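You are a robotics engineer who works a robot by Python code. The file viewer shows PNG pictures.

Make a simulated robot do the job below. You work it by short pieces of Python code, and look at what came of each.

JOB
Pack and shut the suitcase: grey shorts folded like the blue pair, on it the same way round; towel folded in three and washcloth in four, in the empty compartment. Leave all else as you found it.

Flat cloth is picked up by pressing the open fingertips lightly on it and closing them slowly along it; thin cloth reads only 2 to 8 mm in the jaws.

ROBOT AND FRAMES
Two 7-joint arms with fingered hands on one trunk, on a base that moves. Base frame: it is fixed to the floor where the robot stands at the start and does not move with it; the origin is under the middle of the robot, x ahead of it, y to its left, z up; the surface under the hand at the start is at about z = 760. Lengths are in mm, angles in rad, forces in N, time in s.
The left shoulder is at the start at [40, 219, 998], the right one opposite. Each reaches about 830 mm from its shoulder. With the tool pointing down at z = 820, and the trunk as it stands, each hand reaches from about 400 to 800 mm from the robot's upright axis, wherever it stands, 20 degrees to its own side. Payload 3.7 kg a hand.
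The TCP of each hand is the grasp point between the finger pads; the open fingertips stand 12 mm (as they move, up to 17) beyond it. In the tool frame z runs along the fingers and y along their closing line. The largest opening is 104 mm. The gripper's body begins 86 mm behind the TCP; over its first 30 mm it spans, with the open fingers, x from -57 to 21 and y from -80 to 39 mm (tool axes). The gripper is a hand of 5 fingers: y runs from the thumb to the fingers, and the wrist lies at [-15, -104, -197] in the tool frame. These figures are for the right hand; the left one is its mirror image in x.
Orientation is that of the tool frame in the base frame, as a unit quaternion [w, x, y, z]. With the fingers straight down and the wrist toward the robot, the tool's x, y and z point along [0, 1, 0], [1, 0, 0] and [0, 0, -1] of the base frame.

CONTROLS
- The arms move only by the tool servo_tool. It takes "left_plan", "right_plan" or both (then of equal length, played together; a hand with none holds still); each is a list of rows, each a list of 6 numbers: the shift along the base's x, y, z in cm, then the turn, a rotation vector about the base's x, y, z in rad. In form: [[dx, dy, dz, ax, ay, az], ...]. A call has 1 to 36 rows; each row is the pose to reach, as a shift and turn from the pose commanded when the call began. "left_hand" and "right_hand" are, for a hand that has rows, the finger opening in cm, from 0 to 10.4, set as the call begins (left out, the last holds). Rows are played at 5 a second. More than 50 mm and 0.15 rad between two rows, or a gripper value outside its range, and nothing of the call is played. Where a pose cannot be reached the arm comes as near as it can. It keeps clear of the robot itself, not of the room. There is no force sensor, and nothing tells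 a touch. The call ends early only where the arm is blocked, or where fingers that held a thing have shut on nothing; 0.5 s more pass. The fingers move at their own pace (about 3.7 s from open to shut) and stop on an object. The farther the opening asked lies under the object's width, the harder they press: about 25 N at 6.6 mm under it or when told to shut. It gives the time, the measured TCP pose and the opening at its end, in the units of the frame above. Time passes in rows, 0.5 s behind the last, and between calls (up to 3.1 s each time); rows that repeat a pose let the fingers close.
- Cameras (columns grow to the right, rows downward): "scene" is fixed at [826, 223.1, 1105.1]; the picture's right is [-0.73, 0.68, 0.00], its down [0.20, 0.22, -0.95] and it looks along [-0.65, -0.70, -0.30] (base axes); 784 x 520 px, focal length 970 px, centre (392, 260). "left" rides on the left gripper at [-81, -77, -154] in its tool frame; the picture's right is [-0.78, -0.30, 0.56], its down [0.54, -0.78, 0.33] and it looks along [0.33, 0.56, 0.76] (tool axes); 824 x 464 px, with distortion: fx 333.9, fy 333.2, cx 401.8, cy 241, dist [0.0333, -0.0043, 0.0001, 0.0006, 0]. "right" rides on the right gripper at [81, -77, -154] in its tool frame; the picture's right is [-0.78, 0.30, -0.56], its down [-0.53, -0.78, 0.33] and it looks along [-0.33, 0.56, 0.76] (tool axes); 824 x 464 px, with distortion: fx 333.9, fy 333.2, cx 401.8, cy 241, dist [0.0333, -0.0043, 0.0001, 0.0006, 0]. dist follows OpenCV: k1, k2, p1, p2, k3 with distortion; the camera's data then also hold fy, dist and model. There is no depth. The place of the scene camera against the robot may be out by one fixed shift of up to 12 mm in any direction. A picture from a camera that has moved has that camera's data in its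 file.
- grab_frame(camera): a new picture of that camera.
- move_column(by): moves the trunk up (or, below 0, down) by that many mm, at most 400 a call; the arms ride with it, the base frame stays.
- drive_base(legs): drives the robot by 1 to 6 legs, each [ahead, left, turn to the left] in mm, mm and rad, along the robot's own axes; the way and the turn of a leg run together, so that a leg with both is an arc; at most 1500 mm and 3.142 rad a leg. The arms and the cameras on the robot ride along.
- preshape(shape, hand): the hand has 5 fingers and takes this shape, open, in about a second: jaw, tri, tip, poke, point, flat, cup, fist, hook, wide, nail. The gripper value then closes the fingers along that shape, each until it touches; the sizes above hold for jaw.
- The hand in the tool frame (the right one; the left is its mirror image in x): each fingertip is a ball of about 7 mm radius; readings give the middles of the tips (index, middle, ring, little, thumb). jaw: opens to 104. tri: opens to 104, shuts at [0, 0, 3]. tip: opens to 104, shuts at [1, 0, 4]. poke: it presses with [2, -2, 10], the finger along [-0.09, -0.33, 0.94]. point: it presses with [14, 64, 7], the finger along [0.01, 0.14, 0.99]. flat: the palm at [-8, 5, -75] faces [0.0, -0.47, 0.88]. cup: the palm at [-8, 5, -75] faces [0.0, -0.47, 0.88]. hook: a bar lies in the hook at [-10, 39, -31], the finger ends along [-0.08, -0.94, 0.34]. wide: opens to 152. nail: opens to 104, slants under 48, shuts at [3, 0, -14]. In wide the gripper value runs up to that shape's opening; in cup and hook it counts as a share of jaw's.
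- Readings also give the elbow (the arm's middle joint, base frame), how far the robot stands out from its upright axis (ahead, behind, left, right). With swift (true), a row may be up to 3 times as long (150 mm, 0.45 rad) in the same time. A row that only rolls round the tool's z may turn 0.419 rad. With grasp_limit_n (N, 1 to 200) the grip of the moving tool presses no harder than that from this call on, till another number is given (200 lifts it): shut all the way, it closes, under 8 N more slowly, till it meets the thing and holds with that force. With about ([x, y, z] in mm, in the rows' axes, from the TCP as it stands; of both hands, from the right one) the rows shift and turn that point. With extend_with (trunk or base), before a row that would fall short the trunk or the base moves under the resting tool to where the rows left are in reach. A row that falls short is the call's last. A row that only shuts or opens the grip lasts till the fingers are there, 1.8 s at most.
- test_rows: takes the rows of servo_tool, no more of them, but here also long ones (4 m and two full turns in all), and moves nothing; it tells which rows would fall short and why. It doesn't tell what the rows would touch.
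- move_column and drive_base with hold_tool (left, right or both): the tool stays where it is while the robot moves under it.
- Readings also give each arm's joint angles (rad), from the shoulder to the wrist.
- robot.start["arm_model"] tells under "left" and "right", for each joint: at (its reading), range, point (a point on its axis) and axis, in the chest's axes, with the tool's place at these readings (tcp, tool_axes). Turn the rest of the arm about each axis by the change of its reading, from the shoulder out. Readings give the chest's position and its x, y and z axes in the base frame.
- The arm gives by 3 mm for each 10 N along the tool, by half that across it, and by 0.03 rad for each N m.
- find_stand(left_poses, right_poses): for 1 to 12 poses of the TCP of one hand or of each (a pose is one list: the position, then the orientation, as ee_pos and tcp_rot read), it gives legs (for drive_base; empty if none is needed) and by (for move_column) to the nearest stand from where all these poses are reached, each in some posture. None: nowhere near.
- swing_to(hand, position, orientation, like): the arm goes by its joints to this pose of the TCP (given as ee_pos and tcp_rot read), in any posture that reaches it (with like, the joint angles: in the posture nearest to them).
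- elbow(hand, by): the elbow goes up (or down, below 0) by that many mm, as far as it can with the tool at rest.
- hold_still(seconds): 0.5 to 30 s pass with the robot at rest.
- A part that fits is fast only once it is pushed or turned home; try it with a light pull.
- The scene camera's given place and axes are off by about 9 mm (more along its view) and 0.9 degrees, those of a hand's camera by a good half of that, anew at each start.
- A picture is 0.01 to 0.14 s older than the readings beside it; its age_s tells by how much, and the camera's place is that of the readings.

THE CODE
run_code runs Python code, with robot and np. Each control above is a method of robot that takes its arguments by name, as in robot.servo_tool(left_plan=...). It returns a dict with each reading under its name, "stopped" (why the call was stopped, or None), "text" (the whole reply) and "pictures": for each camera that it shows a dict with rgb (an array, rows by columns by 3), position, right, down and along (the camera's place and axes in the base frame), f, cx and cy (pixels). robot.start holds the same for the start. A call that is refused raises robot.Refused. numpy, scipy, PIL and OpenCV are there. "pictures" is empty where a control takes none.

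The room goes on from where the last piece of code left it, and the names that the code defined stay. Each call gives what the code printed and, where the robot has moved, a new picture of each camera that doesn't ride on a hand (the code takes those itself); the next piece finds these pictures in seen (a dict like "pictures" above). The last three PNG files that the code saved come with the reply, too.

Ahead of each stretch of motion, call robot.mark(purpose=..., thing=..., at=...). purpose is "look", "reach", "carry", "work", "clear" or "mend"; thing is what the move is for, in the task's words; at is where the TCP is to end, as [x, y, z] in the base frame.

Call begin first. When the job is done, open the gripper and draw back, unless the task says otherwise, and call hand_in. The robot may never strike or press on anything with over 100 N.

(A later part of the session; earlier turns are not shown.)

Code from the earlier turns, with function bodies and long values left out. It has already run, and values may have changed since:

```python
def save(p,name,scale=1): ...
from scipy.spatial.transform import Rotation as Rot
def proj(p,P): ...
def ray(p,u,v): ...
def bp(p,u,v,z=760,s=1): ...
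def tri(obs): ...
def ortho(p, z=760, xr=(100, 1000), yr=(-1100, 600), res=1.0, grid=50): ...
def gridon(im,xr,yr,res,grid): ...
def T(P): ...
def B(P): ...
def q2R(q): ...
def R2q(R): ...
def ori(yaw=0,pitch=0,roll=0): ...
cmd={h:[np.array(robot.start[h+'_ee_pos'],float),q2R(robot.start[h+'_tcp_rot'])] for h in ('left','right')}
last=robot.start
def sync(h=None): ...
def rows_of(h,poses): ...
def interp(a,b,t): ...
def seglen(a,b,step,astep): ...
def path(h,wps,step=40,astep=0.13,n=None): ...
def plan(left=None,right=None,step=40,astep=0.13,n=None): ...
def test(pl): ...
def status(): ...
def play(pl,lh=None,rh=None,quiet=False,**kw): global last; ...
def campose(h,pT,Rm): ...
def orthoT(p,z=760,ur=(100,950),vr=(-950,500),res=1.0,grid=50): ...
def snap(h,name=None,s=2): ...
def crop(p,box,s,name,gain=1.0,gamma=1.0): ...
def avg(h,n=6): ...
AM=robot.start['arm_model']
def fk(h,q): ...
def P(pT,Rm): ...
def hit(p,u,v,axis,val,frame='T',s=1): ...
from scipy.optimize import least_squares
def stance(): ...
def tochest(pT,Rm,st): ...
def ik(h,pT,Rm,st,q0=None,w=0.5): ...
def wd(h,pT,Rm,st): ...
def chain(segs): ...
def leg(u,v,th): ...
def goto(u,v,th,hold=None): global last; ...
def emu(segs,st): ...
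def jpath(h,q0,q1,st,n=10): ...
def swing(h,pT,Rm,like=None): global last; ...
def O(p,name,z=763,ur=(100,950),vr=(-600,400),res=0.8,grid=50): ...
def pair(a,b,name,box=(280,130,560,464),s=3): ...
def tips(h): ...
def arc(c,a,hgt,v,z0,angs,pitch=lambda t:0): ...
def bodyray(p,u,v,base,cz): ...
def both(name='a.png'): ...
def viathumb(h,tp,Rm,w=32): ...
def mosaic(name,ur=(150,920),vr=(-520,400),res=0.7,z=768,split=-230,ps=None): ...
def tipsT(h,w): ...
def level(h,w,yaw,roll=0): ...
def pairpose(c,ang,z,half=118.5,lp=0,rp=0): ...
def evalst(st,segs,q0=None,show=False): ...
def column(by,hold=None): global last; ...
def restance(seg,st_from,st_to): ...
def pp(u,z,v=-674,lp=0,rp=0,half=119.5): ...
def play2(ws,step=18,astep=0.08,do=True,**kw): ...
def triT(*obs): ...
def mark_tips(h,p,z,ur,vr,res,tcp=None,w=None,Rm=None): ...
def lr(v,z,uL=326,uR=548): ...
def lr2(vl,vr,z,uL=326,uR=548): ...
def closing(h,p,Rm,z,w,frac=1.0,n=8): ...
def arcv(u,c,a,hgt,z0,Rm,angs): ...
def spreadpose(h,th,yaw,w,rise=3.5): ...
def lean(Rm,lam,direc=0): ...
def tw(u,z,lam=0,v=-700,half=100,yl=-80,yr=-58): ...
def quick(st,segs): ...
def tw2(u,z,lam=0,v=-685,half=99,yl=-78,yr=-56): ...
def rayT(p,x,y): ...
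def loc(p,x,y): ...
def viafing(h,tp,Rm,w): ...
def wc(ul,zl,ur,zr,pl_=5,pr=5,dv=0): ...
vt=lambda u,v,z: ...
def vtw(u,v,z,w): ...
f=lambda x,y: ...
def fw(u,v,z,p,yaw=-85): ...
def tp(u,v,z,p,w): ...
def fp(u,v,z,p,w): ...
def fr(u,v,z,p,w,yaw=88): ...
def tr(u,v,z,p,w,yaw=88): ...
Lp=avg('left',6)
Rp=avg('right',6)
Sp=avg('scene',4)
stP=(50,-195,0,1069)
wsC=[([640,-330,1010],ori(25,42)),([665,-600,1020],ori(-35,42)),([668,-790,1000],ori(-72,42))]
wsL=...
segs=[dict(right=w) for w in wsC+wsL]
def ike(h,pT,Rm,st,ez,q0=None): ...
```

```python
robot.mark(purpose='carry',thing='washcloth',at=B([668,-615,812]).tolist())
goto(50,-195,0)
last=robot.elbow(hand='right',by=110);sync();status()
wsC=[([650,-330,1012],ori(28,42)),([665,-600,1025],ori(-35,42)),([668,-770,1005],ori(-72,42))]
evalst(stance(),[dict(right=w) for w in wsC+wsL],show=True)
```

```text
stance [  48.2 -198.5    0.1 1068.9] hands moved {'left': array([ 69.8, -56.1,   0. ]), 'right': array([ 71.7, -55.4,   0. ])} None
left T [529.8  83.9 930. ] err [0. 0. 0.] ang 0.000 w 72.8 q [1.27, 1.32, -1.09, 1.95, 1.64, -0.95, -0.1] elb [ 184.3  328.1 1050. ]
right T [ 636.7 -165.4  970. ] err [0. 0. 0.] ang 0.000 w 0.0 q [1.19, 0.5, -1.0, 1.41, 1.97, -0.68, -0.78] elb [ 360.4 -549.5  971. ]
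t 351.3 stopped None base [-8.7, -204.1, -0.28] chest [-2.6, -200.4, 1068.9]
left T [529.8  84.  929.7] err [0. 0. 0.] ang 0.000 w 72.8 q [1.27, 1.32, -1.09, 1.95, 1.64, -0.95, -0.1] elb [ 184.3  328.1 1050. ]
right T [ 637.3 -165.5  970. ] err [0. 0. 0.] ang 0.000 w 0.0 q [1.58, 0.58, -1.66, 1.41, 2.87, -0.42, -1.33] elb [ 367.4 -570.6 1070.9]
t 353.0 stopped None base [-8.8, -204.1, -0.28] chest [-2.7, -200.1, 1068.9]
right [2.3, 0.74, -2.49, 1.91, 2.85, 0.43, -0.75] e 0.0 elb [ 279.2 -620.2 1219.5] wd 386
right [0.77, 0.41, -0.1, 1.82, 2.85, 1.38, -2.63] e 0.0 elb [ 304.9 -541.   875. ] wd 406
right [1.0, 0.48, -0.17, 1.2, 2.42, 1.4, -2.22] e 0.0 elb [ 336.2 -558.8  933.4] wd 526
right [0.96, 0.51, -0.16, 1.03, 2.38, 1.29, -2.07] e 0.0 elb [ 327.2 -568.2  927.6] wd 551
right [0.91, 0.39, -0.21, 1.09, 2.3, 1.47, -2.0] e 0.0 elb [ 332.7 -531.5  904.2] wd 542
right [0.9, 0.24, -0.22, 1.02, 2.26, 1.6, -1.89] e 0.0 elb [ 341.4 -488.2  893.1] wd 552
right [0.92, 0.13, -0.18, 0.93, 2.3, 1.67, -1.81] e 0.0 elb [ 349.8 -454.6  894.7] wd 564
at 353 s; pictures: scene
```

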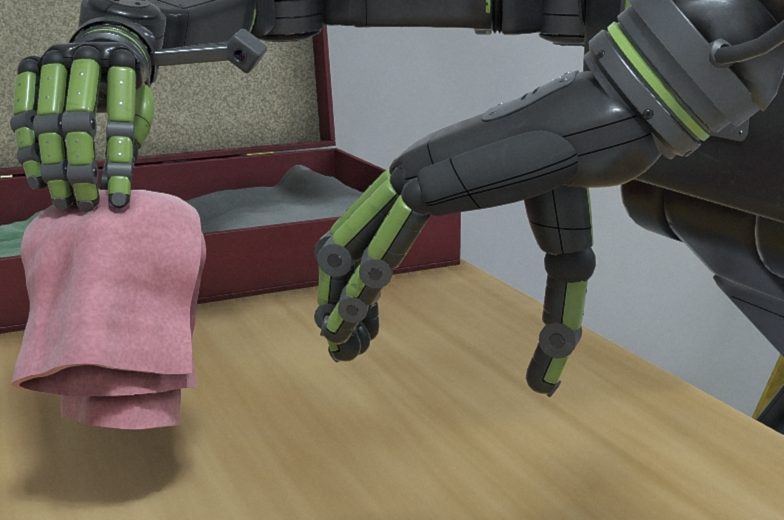

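```python
def trace(h,pl,st=None,every=2,q=None):
    st=st or stance();q=np.array(q if q is not None else last[h+'_joint angles']);out=[]
    for i,(p,Rm) in enumerate(pl[h]):
        q,e_,pts=ik(h,T(p),Rm,st,q);out.append((q,pts))
        if i%every==0 or i==len(pl[h])-1: print(i,q.round(2).tolist(),round(e_,1),'elb',pts[3].round(),'tcp',T(p).round())
    return out
wsC=[([645,-230,1000],ori(58,24)),([650,-380,1015],ori(20,22)),([665,-600,1020],ori(-35,32)),([668,-770,1005],ori(-72,42))]
pl=plan(right=wsC+wsL,step=30,astep=0.11);_=trace('right',pl);r=test(pl)
```

```text
0 [1.72, 0.58, -1.8, 1.42, 2.83, -0.38, -1.18] 0.0 elb [ 361. -574. 1107.] tcp [ 640. -184.  979.]
2 [2.02, 0.56, -2.11, 1.45, 2.81, -0.37, -0.91] 0.0 elb [ 343. -568. 1183.] tcp [ 644. -221.  996.]
4 [2.23, 0.56, -2.36, 1.57, 2.82, -0.23, -0.73] 0.0 elb [ 314. -572. 1229.] tcp [ 646. -268. 1004.]
6 [2.39, 0.56, -2.56, 1.68, 2.38, -0.1, -0.12] 0.0 elb [ 286. -575. 1260.] tcp [ 648. -317. 1009.]
8 [2.41, 0.68, -2.5, 1.75, 1.32, -0.29, 0.96] 0.0 elb [ 268. -606. 1249.] tcp [ 650. -367. 1014.]
10 [2.41, 0.79, -2.44, 1.81, 1.03, -0.51, 1.25] 0.0 elb [ 256. -630. 1233.] tcp [ 653. -417. 1016.]
12 [2.4, 0.84, -2.43, 1.85, 0.86, -0.71, 1.44] 0.0 elb [ 248. -643. 1223.] tcp [ 656. -466. 1017.]
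14 [2.39, 0.86, -2.45, 1.84, 0.78, -0.88, 1.58] 0.0 elb [ 246. -648. 1218.] tcp [ 659. -516. 1018.]
16 [2.37, 0.86, -2.46, 1.8, 0.73, -1.03, 1.69] 0.0 elb [ 249. -647. 1216.] tcp [ 663. -566. 1019.]
18 [2.34, 0.84, -2.49, 1.71, 0.72, -1.17, 1.78] 0.0 elb [ 258. -642. 1213.] tcp [ 665. -617. 1018.]
20 [2.27, 0.8, -2.52, 1.59, 0.7, -1.28, 1.86] 0.0 elb [ 273. -634. 1206.] tcp [ 666. -673. 1014.]
22 [2.17, 0.75, -2.53, 1.39, 0.72, -1.35, 1.91] 0.0 elb [ 295. -623. 1193.] tcp [ 667. -729. 1009.]
24 [2.05, 0.7, -2.54, 1.17, 0.75, -1.37, 1.93] 0.0 elb [ 317. -612. 1170.] tcp [ 668. -780.  993.]
26 [1.91, 0.7, -2.54, 1.03, 0.76, -1.3, 1.98] 0.0 elb [ 329. -610. 1139.] tcp [ 668. -810.  948.]
28 [1.87, 0.62, -2.5, 1.09, 0.82, -1.43, 2.05] 0.0 elb [ 346. -589. 1134.] tcp [ 668. -756.  923.]
30 [1.8, 0.53, -2.45, 1.07, 0.9, -1.52, 2.1] 0.0 elb [ 363. -566. 1119.] tcp [ 668. -707.  889.]
32 [1.72, 0.45, -2.38, 1.01, 0.99, -1.56, 2.13] 0.0 elb [ 378. -541. 1099.] tcp [ 668. -660.  851.]
34 [1.64, 0.39, -2.3, 0.93, 1.1, -1.56, 2.14] 0.0 elb [ 387. -522. 1079.] tcp [ 668. -615.  812.]
every row is in reach
right fingertips at the last pose, as now bent (base frame): [[476.0, -784.0, 810.0], [458.0, -781.0, 810.0], [443.0, -772.0, 812.0], [429.0, -765.0, 824.0], [471.0, -765.0, 804.0]]
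at 354 s; pictures: scene
```

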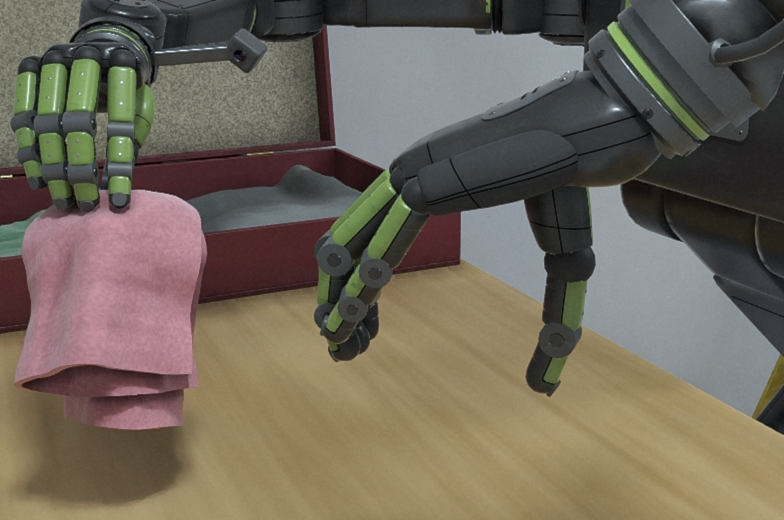

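```python
wsC=[([642,-230,990],ori(64,14)),([650,-380,1010],ori(25,10)),([665,-600,1020],ori(-32,26)),([668,-770,1005],ori(-72,42))]
pl=plan(right=wsC+wsL,step=30,astep=0.11);_=trace('right',pl);r=test(pl)
```

```text
0 [1.71, 0.56, -1.79, 1.38, 2.83, -0.44, -1.19] 0.0 elb [ 365. -567. 1105.] tcp [ 638. -179.  974.]
2 [1.94, 0.51, -2.03, 1.35, 2.77, -0.52, -0.96] 0.0 elb [ 357. -554. 1166.] tcp [ 640. -207.  983.]
4 [2.1, 0.45, -2.2, 1.32, 2.72, -0.61, -0.78] 0.0 elb [ 346. -539. 1208.] tcp [ 642. -239.  991.]
6 [2.25, 0.49, -2.39, 1.44, 2.7, -0.48, -0.58] 0.0 elb [ 319. -553. 1239.] tcp [ 645. -287.  998.]
8 [2.39, 0.5, -2.56, 1.52, 2.61, -0.39, -0.33] 0.0 elb [ 294. -557. 1266.] tcp [ 648. -334. 1004.]
10 [2.43, 0.57, -2.56, 1.57, 2.16, -0.43, 0.19] 0.0 elb [ 278. -578. 1266.] tcp [ 650. -382. 1010.]
12 [2.46, 0.67, -2.56, 1.66, 1.65, -0.48, 0.73] 0.0 elb [ 262. -602. 1259.] tcp [ 653. -428. 1012.]
14 [2.48, 0.74, -2.56, 1.71, 1.3, -0.6, 1.11] 0.0 elb [ 250. -620. 1251.] tcp [ 656. -474. 1014.]
16 [2.47, 0.78, -2.56, 1.73, 1.09, -0.74, 1.36] 0.0 elb [ 245. -631. 1242.] tcp [ 660. -521. 1016.]
18 [2.45, 0.81, -2.56, 1.72, 0.96, -0.89, 1.54] 0.0 elb [ 245. -637. 1235.] tcp [ 663. -567. 1019.]
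20 [2.41, 0.81, -2.56, 1.67, 0.88, -1.03, 1.68] 0.0 elb [ 251. -638. 1227.] tcp [ 665. -614. 1019.]
22 [2.33, 0.8, -2.56, 1.59, 0.8, -1.18, 1.78] 0.0 elb [ 266. -634. 1217.] tcp [ 666. -664. 1014.]
24 [2.23, 0.76, -2.56, 1.45, 0.76, -1.29, 1.87] 0.0 elb [ 285. -626. 1204.] tcp [ 667. -713. 1010.]
26 [2.11, 0.7, -2.56, 1.24, 0.77, -1.37, 1.92] 0.0 elb [ 310. -612. 1184.] tcp [ 668. -762. 1006.]
28 [1.97, 0.7, -2.55, 1.09, 0.76, -1.32, 1.97] 0.0 elb [ 324. -611. 1153.] tcp [ 668. -801.  967.]
30 [1.89, 0.65, -2.53, 1.07, 0.79, -1.37, 2.02] 0.0 elb [ 339. -598. 1138.] tcp [ 668. -781.  934.]
32 [1.84, 0.57, -2.48, 1.09, 0.86, -1.48, 2.08] 0.0 elb [ 356. -576. 1128.] tcp [ 668. -729.  906.]
34 [1.76, 0.49, -2.42, 1.04, 0.95, -1.55, 2.12] 0.0 elb [ 372. -552. 1109.] tcp [ 668. -682.  870.]
36 [1.68, 0.42, -2.35, 0.97, 1.06, -1.56, 2.14] 0.0 elb [ 383. -531. 1090.] tcp [ 668. -637.  831.]
37 [1.65, 0.39, -2.3, 0.93, 1.11, -1.56, 2.14] 0.0 elb [ 387. -521. 1080.] tcp [ 668. -615.  812.]
Traceback (most recent call last):
  File "code145", line 3, in <module>
    pl=plan(right=wsC+wsL,step=30,astep=0.11);_=trace('right',pl);r=test(pl)
                                                                    ~~~~^^^^
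  File "code4", line 38, in test
    r=robot.test_rows(**{h+'_plan':rows_of(h,ps) for h,ps in pl.items()})
Refused: the rows must be a list of 1 to 36 entries
at 354 s; pictures: none, as the robot has not moved
```

```python
pl=plan(right=wsC,step=30,astep=0.11);r=test(pl);print(len(pl['right']))
if 'every row is in reach' in r['text']: play(pl)
Rp=avg('right',3);save(Rp,'a.png',1.7);O(Rp,'m.png',z=785,ur=(480,840),vr=(-940,-460),res=0.4)
```

```text
every row is in reach
right fingertips at the last pose, as now bent (base frame): [[435.0, -932.0, 1005.0], [416.0, -933.0, 1006.0], [400.0, -927.0, 1005.0], [385.0, -920.0, 1015.0], [426.0, -917.0, 994.0]]
27
left T [529.7  82.9 930.4] err [-0.1 -1.1  0.7] ang 0.003 w 72.8 q [1.27, 1.32, -1.09, 1.94, 1.64, -0.96, -0.1] elb [ 184.2  327.9 1049.2]
right T [ 667.6 -770.4 1005.3] err [-0.4 -0.4  0.3] ang 0.008 w 0.0 q [1.92, 0.85, -2.13, 1.23, 0.49, -1.51, 1.76] elb [ 304.4 -639.6 1133.8]
t 360.3 stopped None base [-8.8, -204.1, -0.28] chest [-3.3, -201.1, 1068.0]
at 360 s; pictures: scene, a.png, m.png
```

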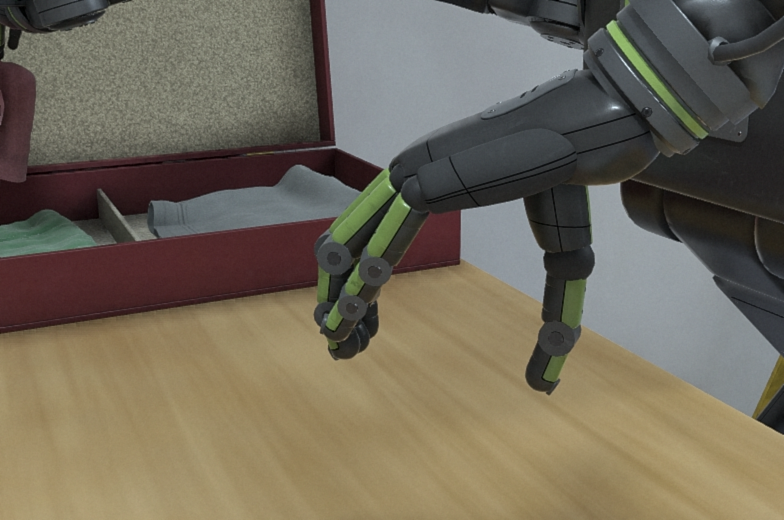

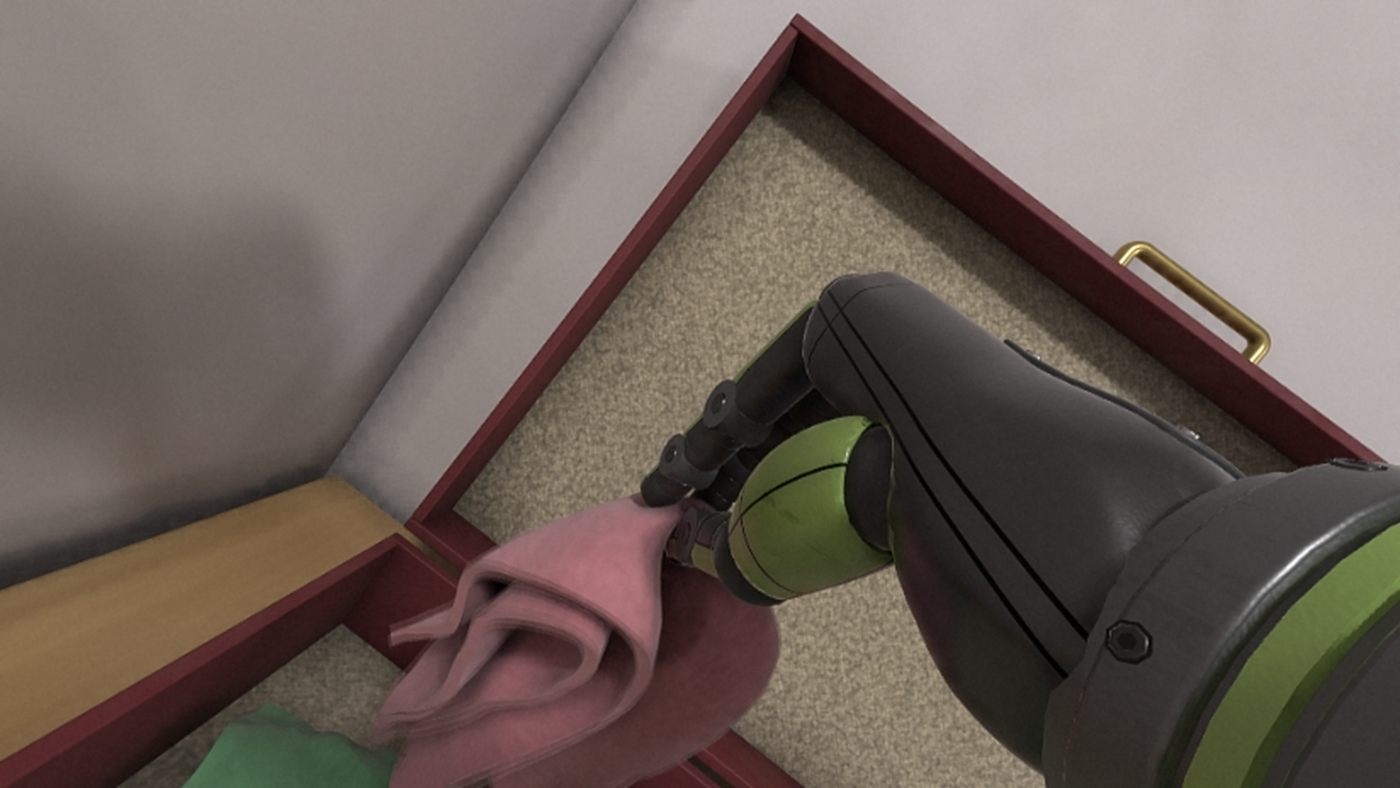

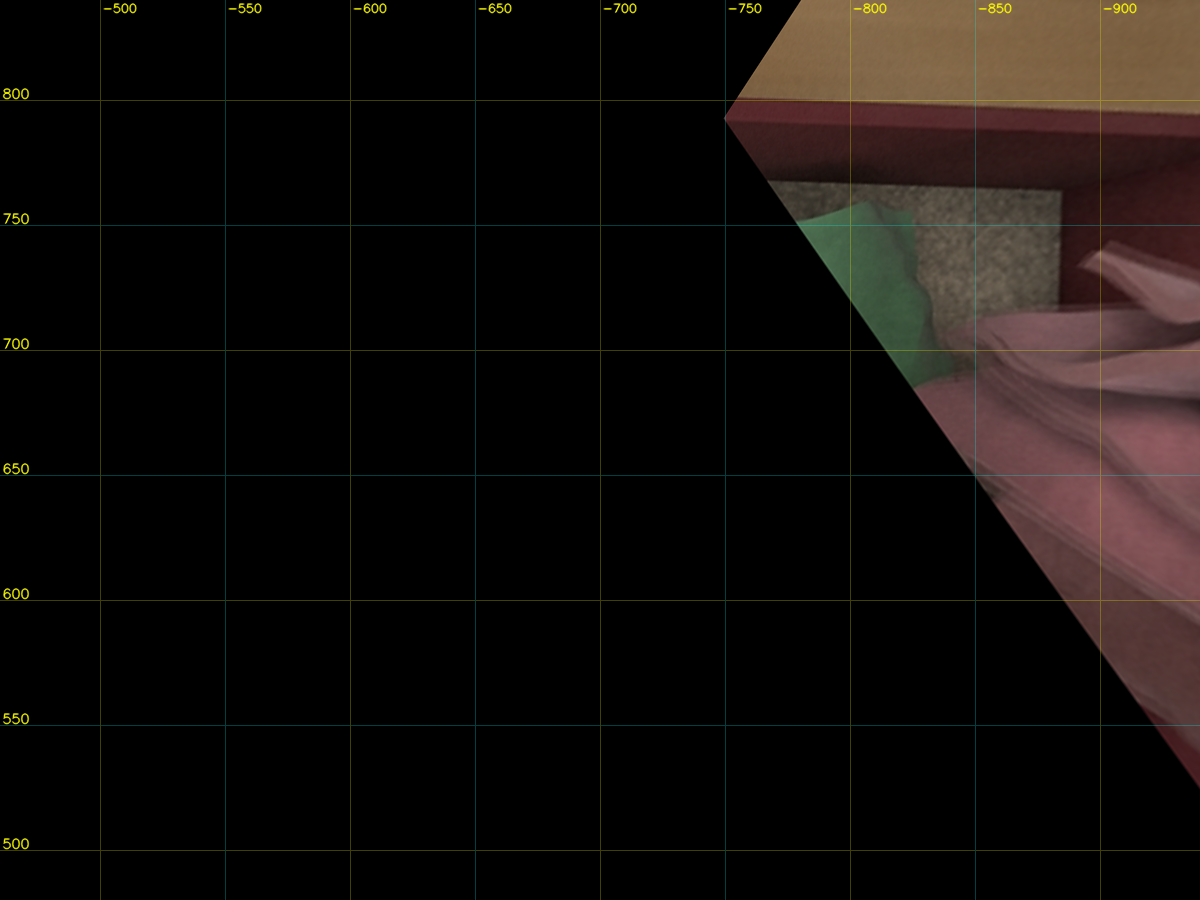

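```python
Hp1=avg('right',5)
wsL=[([672,-805,958],ori(-76,43)),([672,-760,938],ori(-78,43)),([672,-700,912],ori(-81,40)),([672,-652,875],ori(-84,35)),([672,-620,838],ori(-86,28)),([672,-606,818],ori(-87,24))]
print(quick(stance(),[dict(left=(T(cmd['left'][0]),cmd['left'][1]),right=w) for w in wsL])[1])
pl=plan(right=wsL[:1],step=22);pl2=None
full=plan(right=wsL,step=17,astep=0.1);r=test(full);print(len(full['right']))
if 'every row is in reach' in r['text']: play(full)
Rp=avg('right',3);save(Rp,'a.png',1.7);O(Rp,'m.png',z=805,ur=(480,840),vr=(-940,-460),res=0.4)
```

```text
[553, 547, 548, 558, 567, 572]
every row is in reach
right fingertips at the last pose, as now bent (base frame): [[483.0, -770.0, 815.0], [462.0, -773.0, 815.0], [450.0, -762.0, 817.0], [436.0, -756.0, 830.0], [470.0, -758.0, 811.0]]
19
left T [529.9  83.5 930.2] err [ 0.1 -0.5  0.5] ang 0.000 w 72.8 q [1.27, 1.32, -1.09, 1.95, 1.64, -0.95, -0.1] elb [ 184.2  327.9 1050.1]
right T [ 671.3 -605.7  818.4] err [-0.7  0.3  0.4] ang 0.006 w 0.0 q [1.5, 0.45, -1.89, 0.9, 0.77, -1.74, 2.04] elb [ 383.8 -533.6 1042.9]
t 367.8 stopped None base [-8.8, -204.1, -0.28] chest [-2.7, -200.5, 1069.3]
at 368 s; pictures: scene, a.png, m.png
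```

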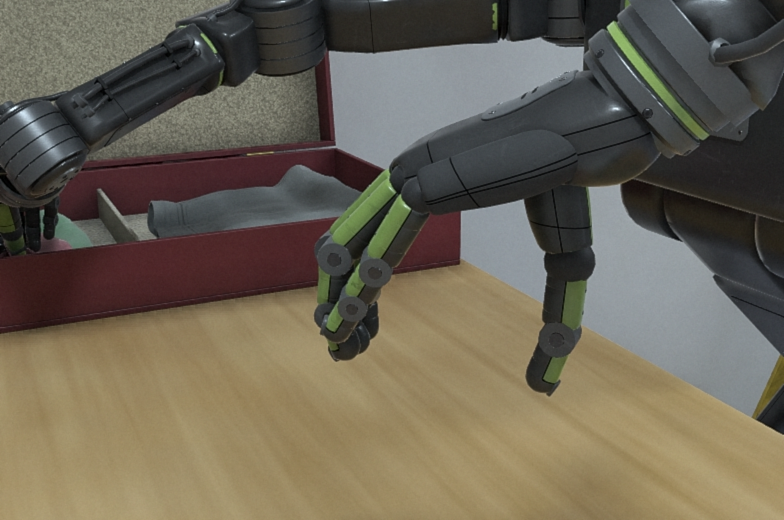

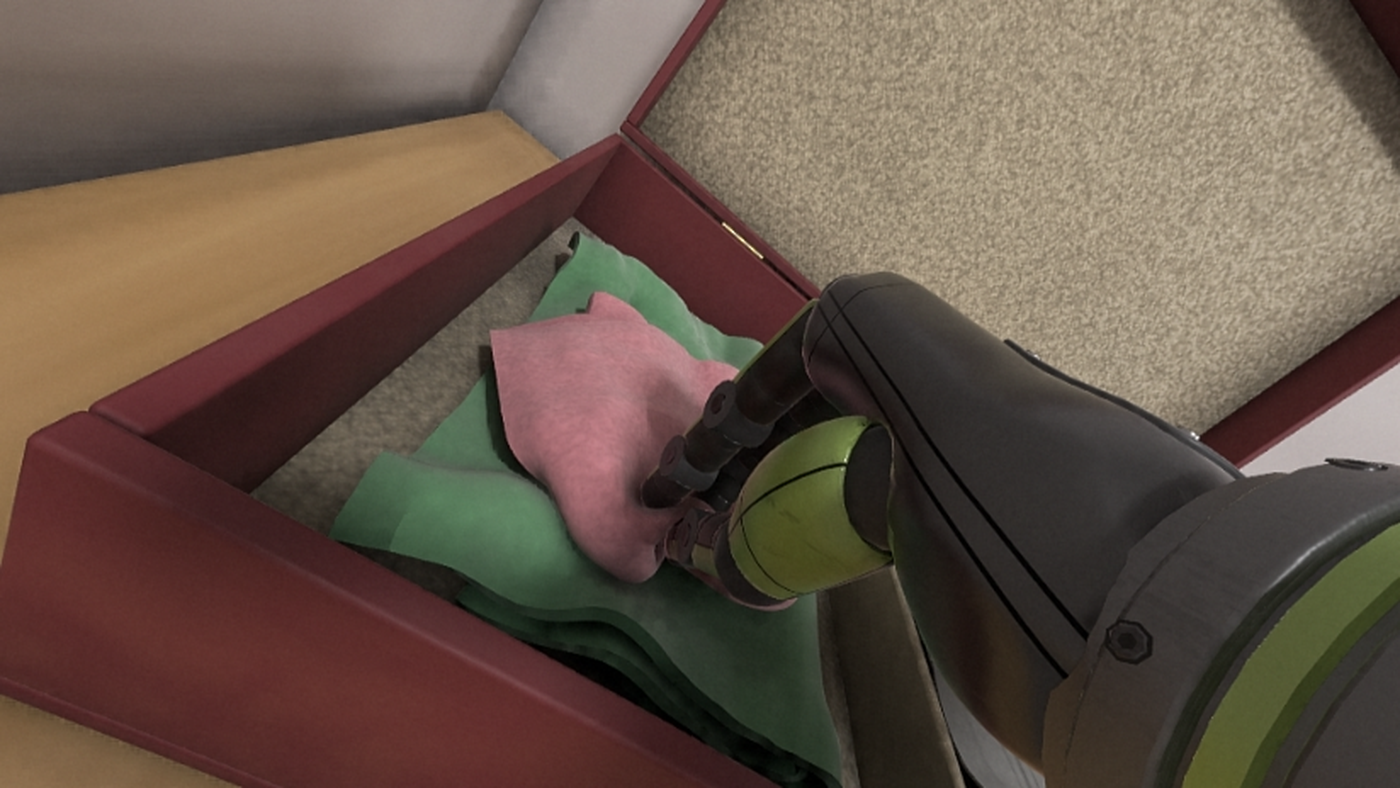

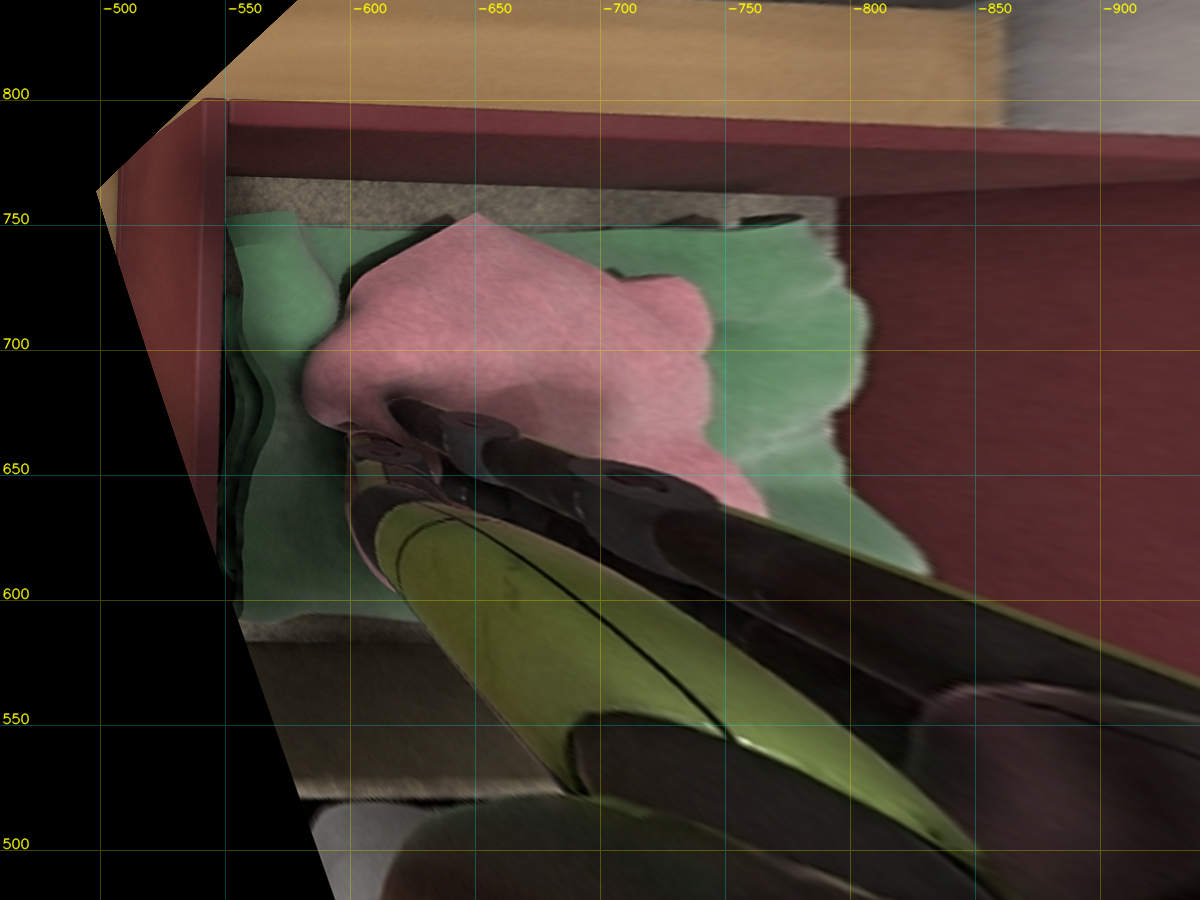

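```python
Rp=avg('right',8);crop(Rp,(260,150,500,380),5.5,'a.png',1.5);crop(Hp1,(200,270,480,464),5,'b.png',1.6)
Sp=avg('scene',6);crop(Sp,(0,190,120,270),9,'s.png',1.5)
```

```text
at 368 s; pictures: a.png, b.png, s.png
```

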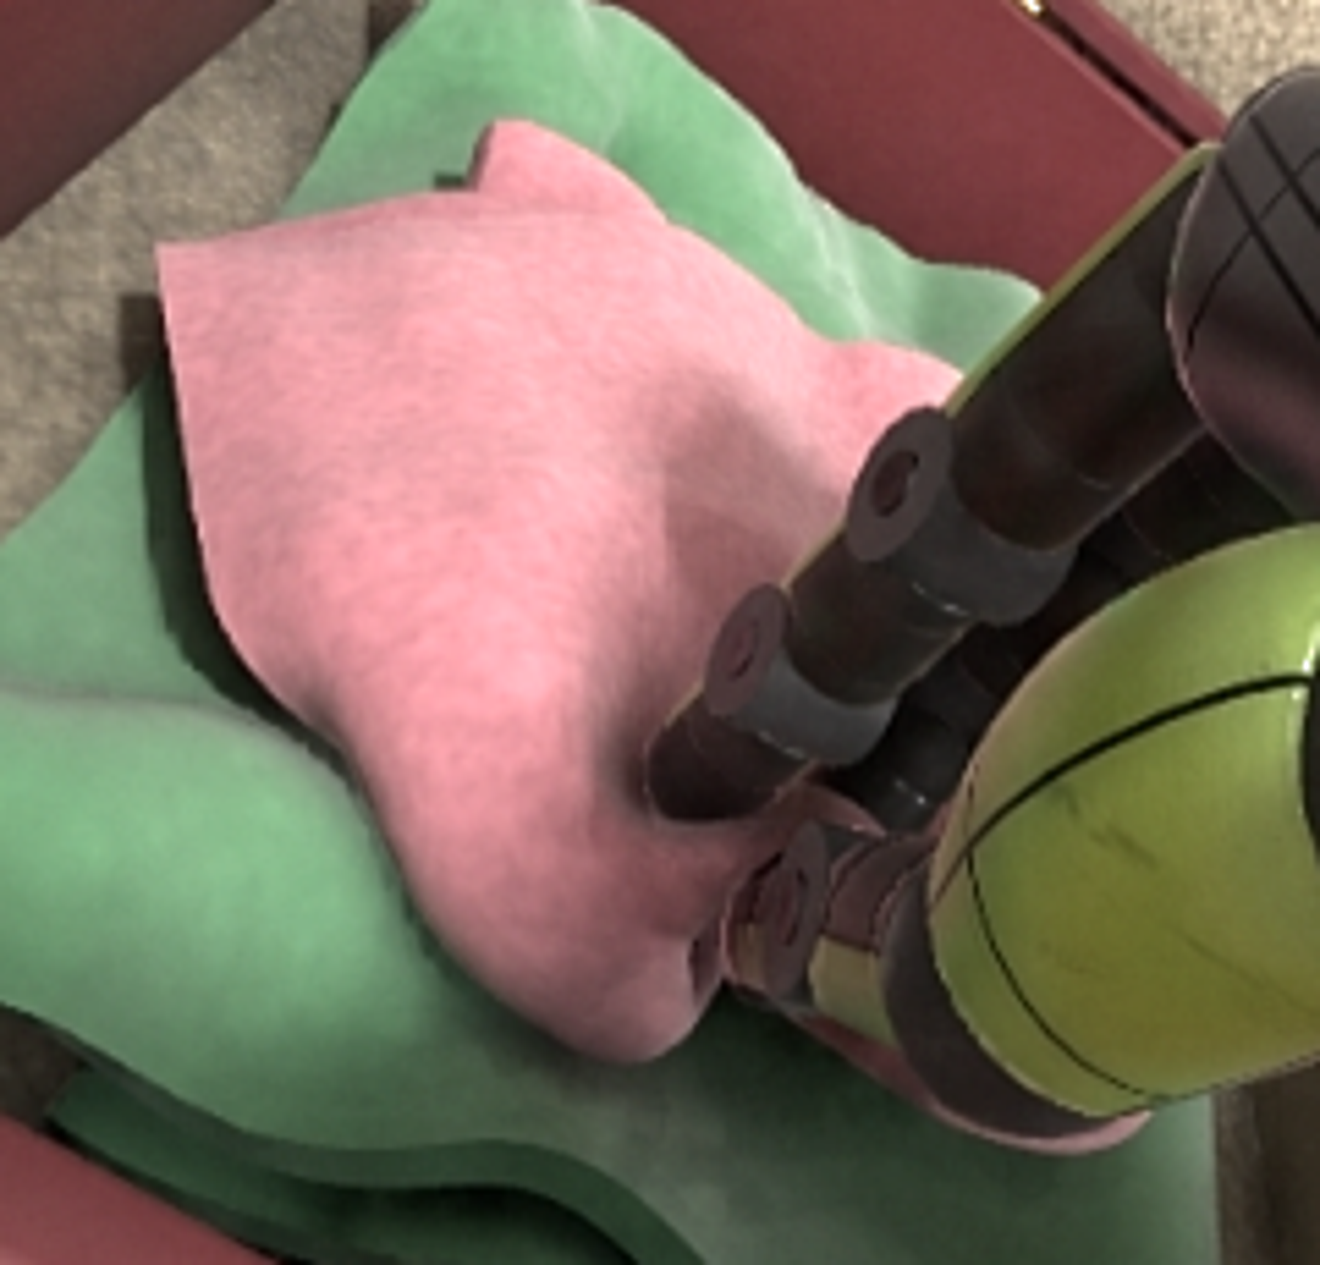

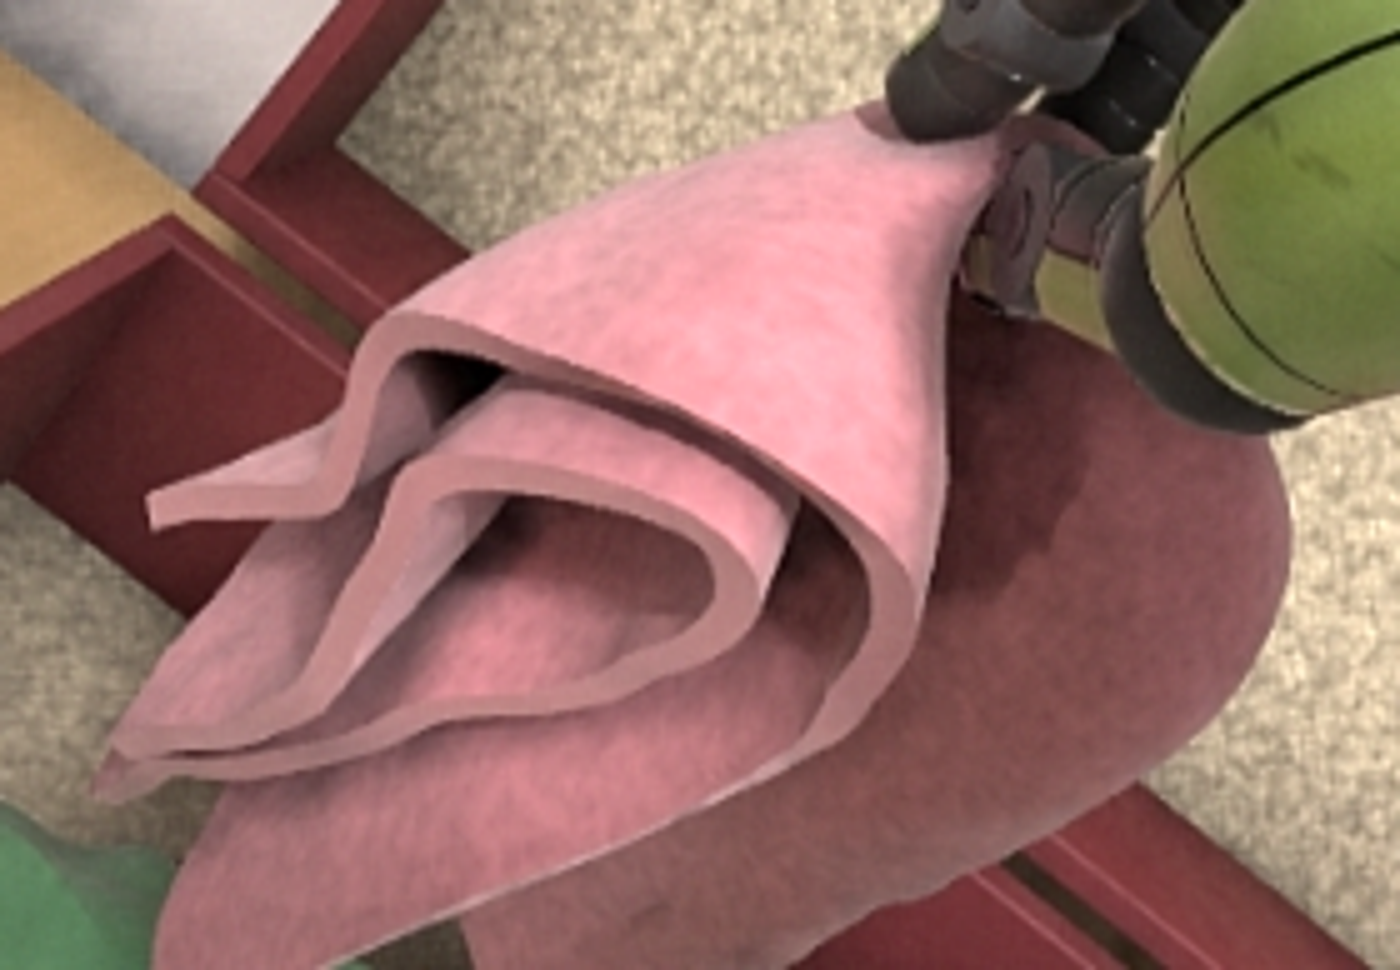

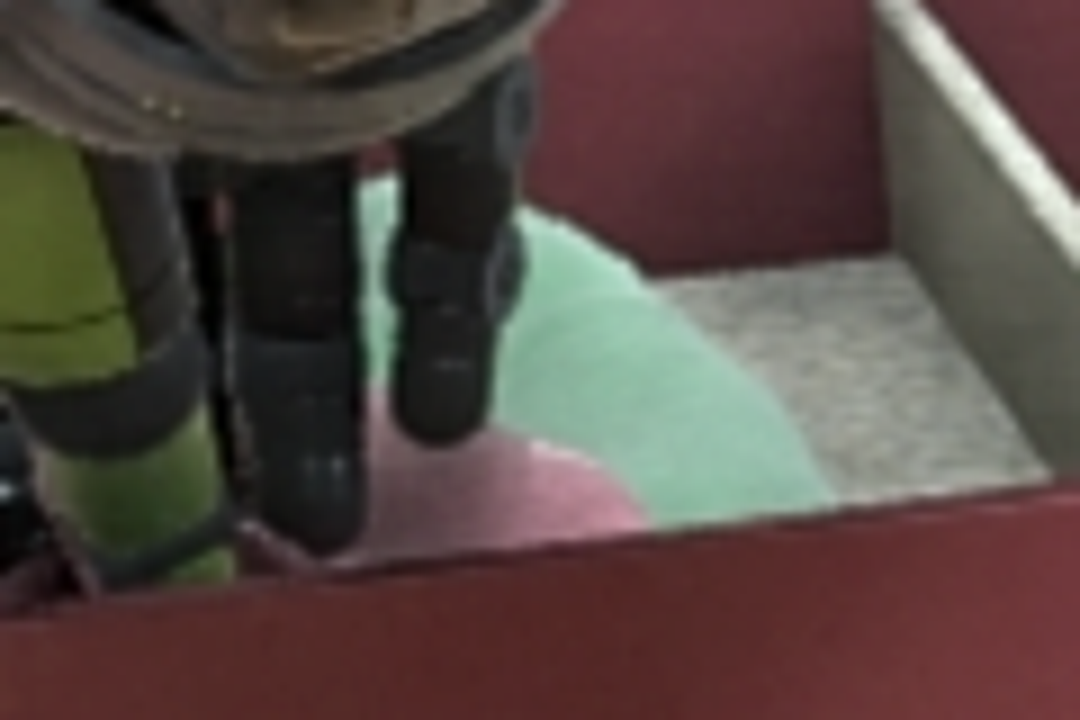

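```python
robot.mark(purpose='mend',thing='washcloth',at=B([560,-130,1020]).tolist())
ws=[([672,-622,860],ori(-84,30)),([670,-650,930],ori(-76,34)),([660,-630,1000],ori(-55,34)),([620,-400,1020],ori(-15,30)),([560,-150,1030],ori(5,25))]
pl=plan(right=ws,step=32,astep=0.11);_=trace('right',pl,every=4);r=test(pl);print(len(pl['right']))
if 'every row is in reach' in r['text']: play(pl)
Lp=avg('left',2);Rp=avg('right',2);both('a.png')
```

```text
0 [1.54, 0.46, -1.92, 0.94, 0.73, -1.75, 2.01] 0.0 elb [ 380. -539. 1056.] tcp [ 672. -617.  847.]
4 [1.79, 0.72, -1.98, 1.38, 0.6, -1.71, 1.86] 0.0 elb [ 334. -610. 1119.] tcp [ 667. -643.  954.]
8 [1.95, 0.88, -1.95, 1.76, 0.58, -1.58, 1.7] 0.0 elb [ 292. -647. 1145.] tcp [ 651. -577. 1005.]
12 [1.99, 0.84, -1.89, 1.98, 0.64, -1.48, 1.65] 0.0 elb [ 297. -638. 1158.] tcp [ 629. -454. 1015.]
16 [2.0, 0.66, -1.81, 2.04, 0.73, -1.45, 1.65] 0.0 elb [ 329. -594. 1176.] tcp [ 604. -332. 1023.]
20 [2.0, 0.38, -1.73, 1.97, 0.83, -1.47, 1.68] 0.0 elb [ 363. -516. 1193.] tcp [ 575. -211. 1028.]
22 [1.99, 0.24, -1.69, 1.89, 0.87, -1.45, 1.66] 0.0 elb [ 374. -472. 1197.] tcp [ 560. -150. 1030.]
every row is in reach
right fingertips at the last pose, as now bent (base frame): [[497.0, -293.0, 1027.0], [501.0, -314.0, 1027.0], [491.0, -327.0, 1029.0], [484.0, -341.0, 1042.0], [485.0, -306.0, 1022.0]]
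23
left T [530.   83.2 930.3] err [ 0.2 -0.8  0.6] ang 0.000 w 72.8 q [1.27, 1.32, -1.09, 1.95, 1.64, -0.95, -0.1] elb [ 185.2  328.3 1050. ]
right T [ 559.6 -150.1 1029.9] err [-0.4 -0.1 -0.1] ang 0.005 w 0.0 q [2.02, 0.26, -1.7, 1.92, 0.88, -1.45, 1.69] elb [ 373.8 -473.7 1201.9]
t 373.0 stopped None base [-8.8, -204.1, -0.28] chest [-3.2, -199.8, 1069.8]
at 373 s; pictures: scene, a.png
```

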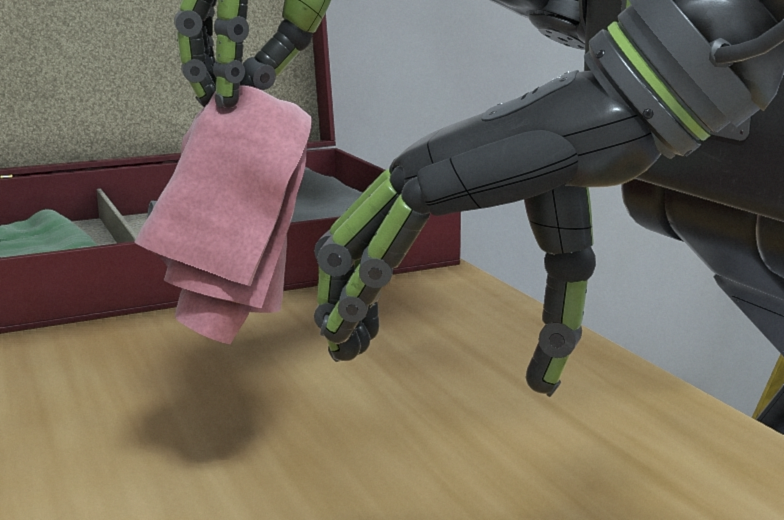

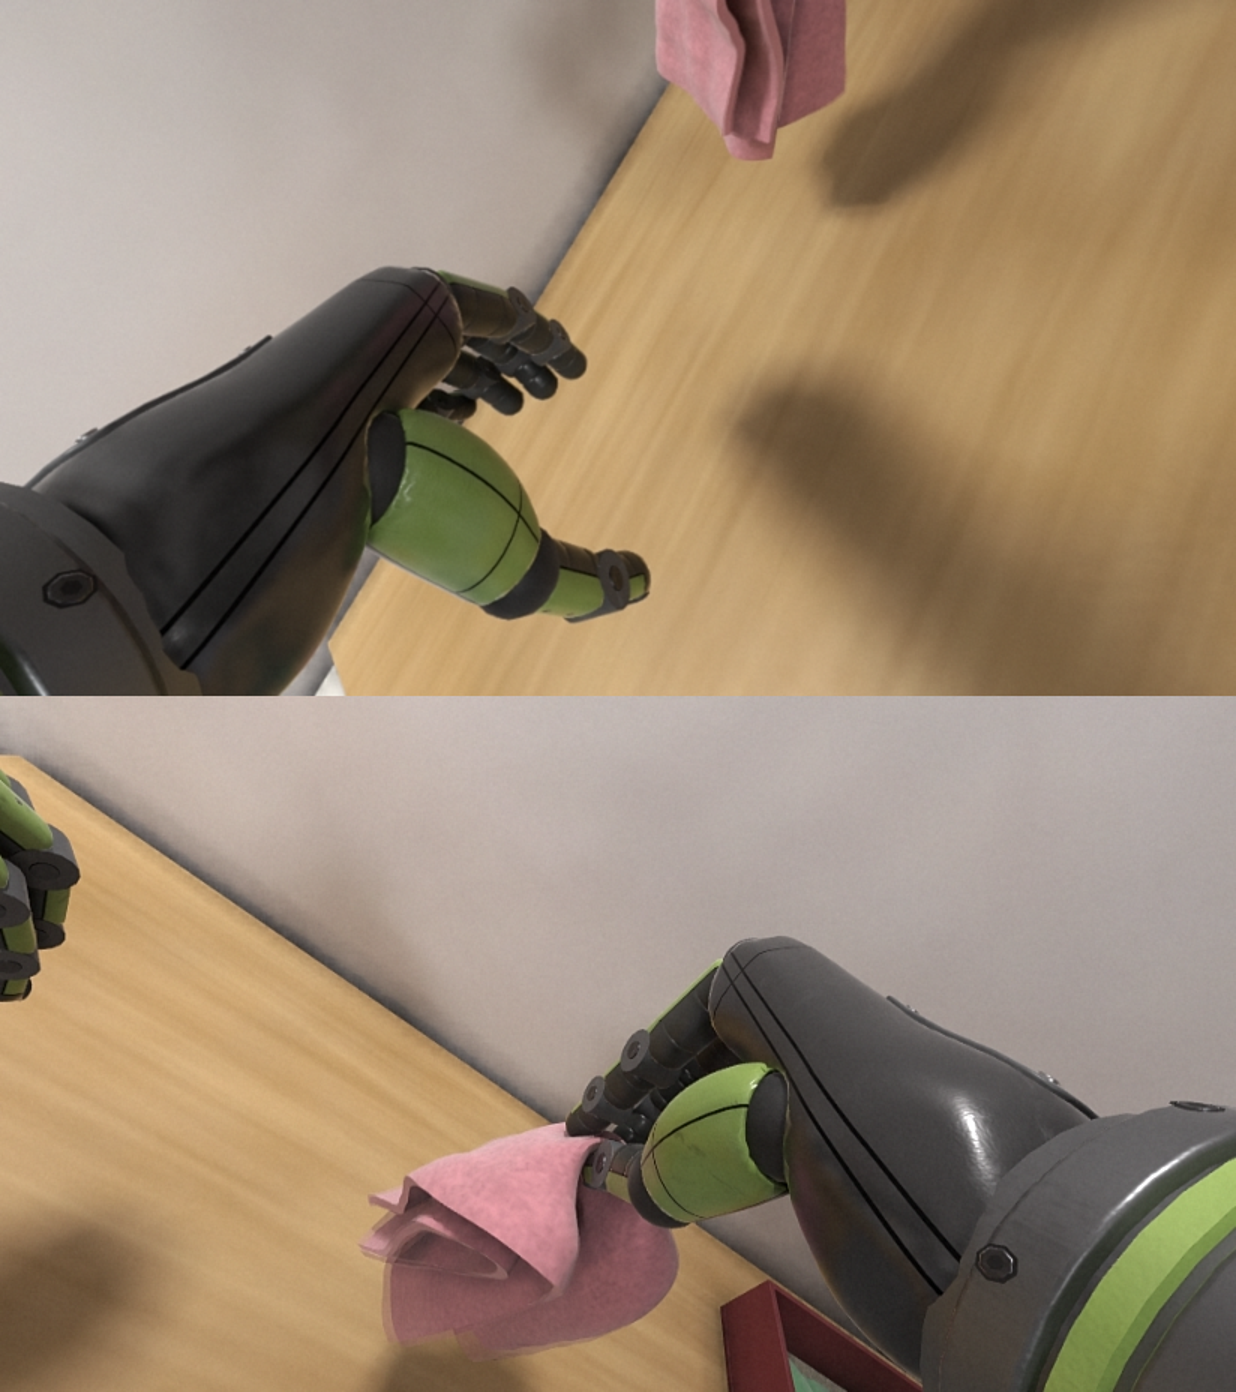

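```python
Sp=avg('scene',2);Lp=avg('left',2);Rp=avg('right',2)
crop(Sp,(110,50,340,370),4,'s.png',1.1);crop(Rp,(220,250,480,464),5,'a.png',1.3);crop(Lp,(400,0,600,130),6,'b.png',1.2)
```

```text
at 376 s; pictures: s.png, a.png, b.png
```

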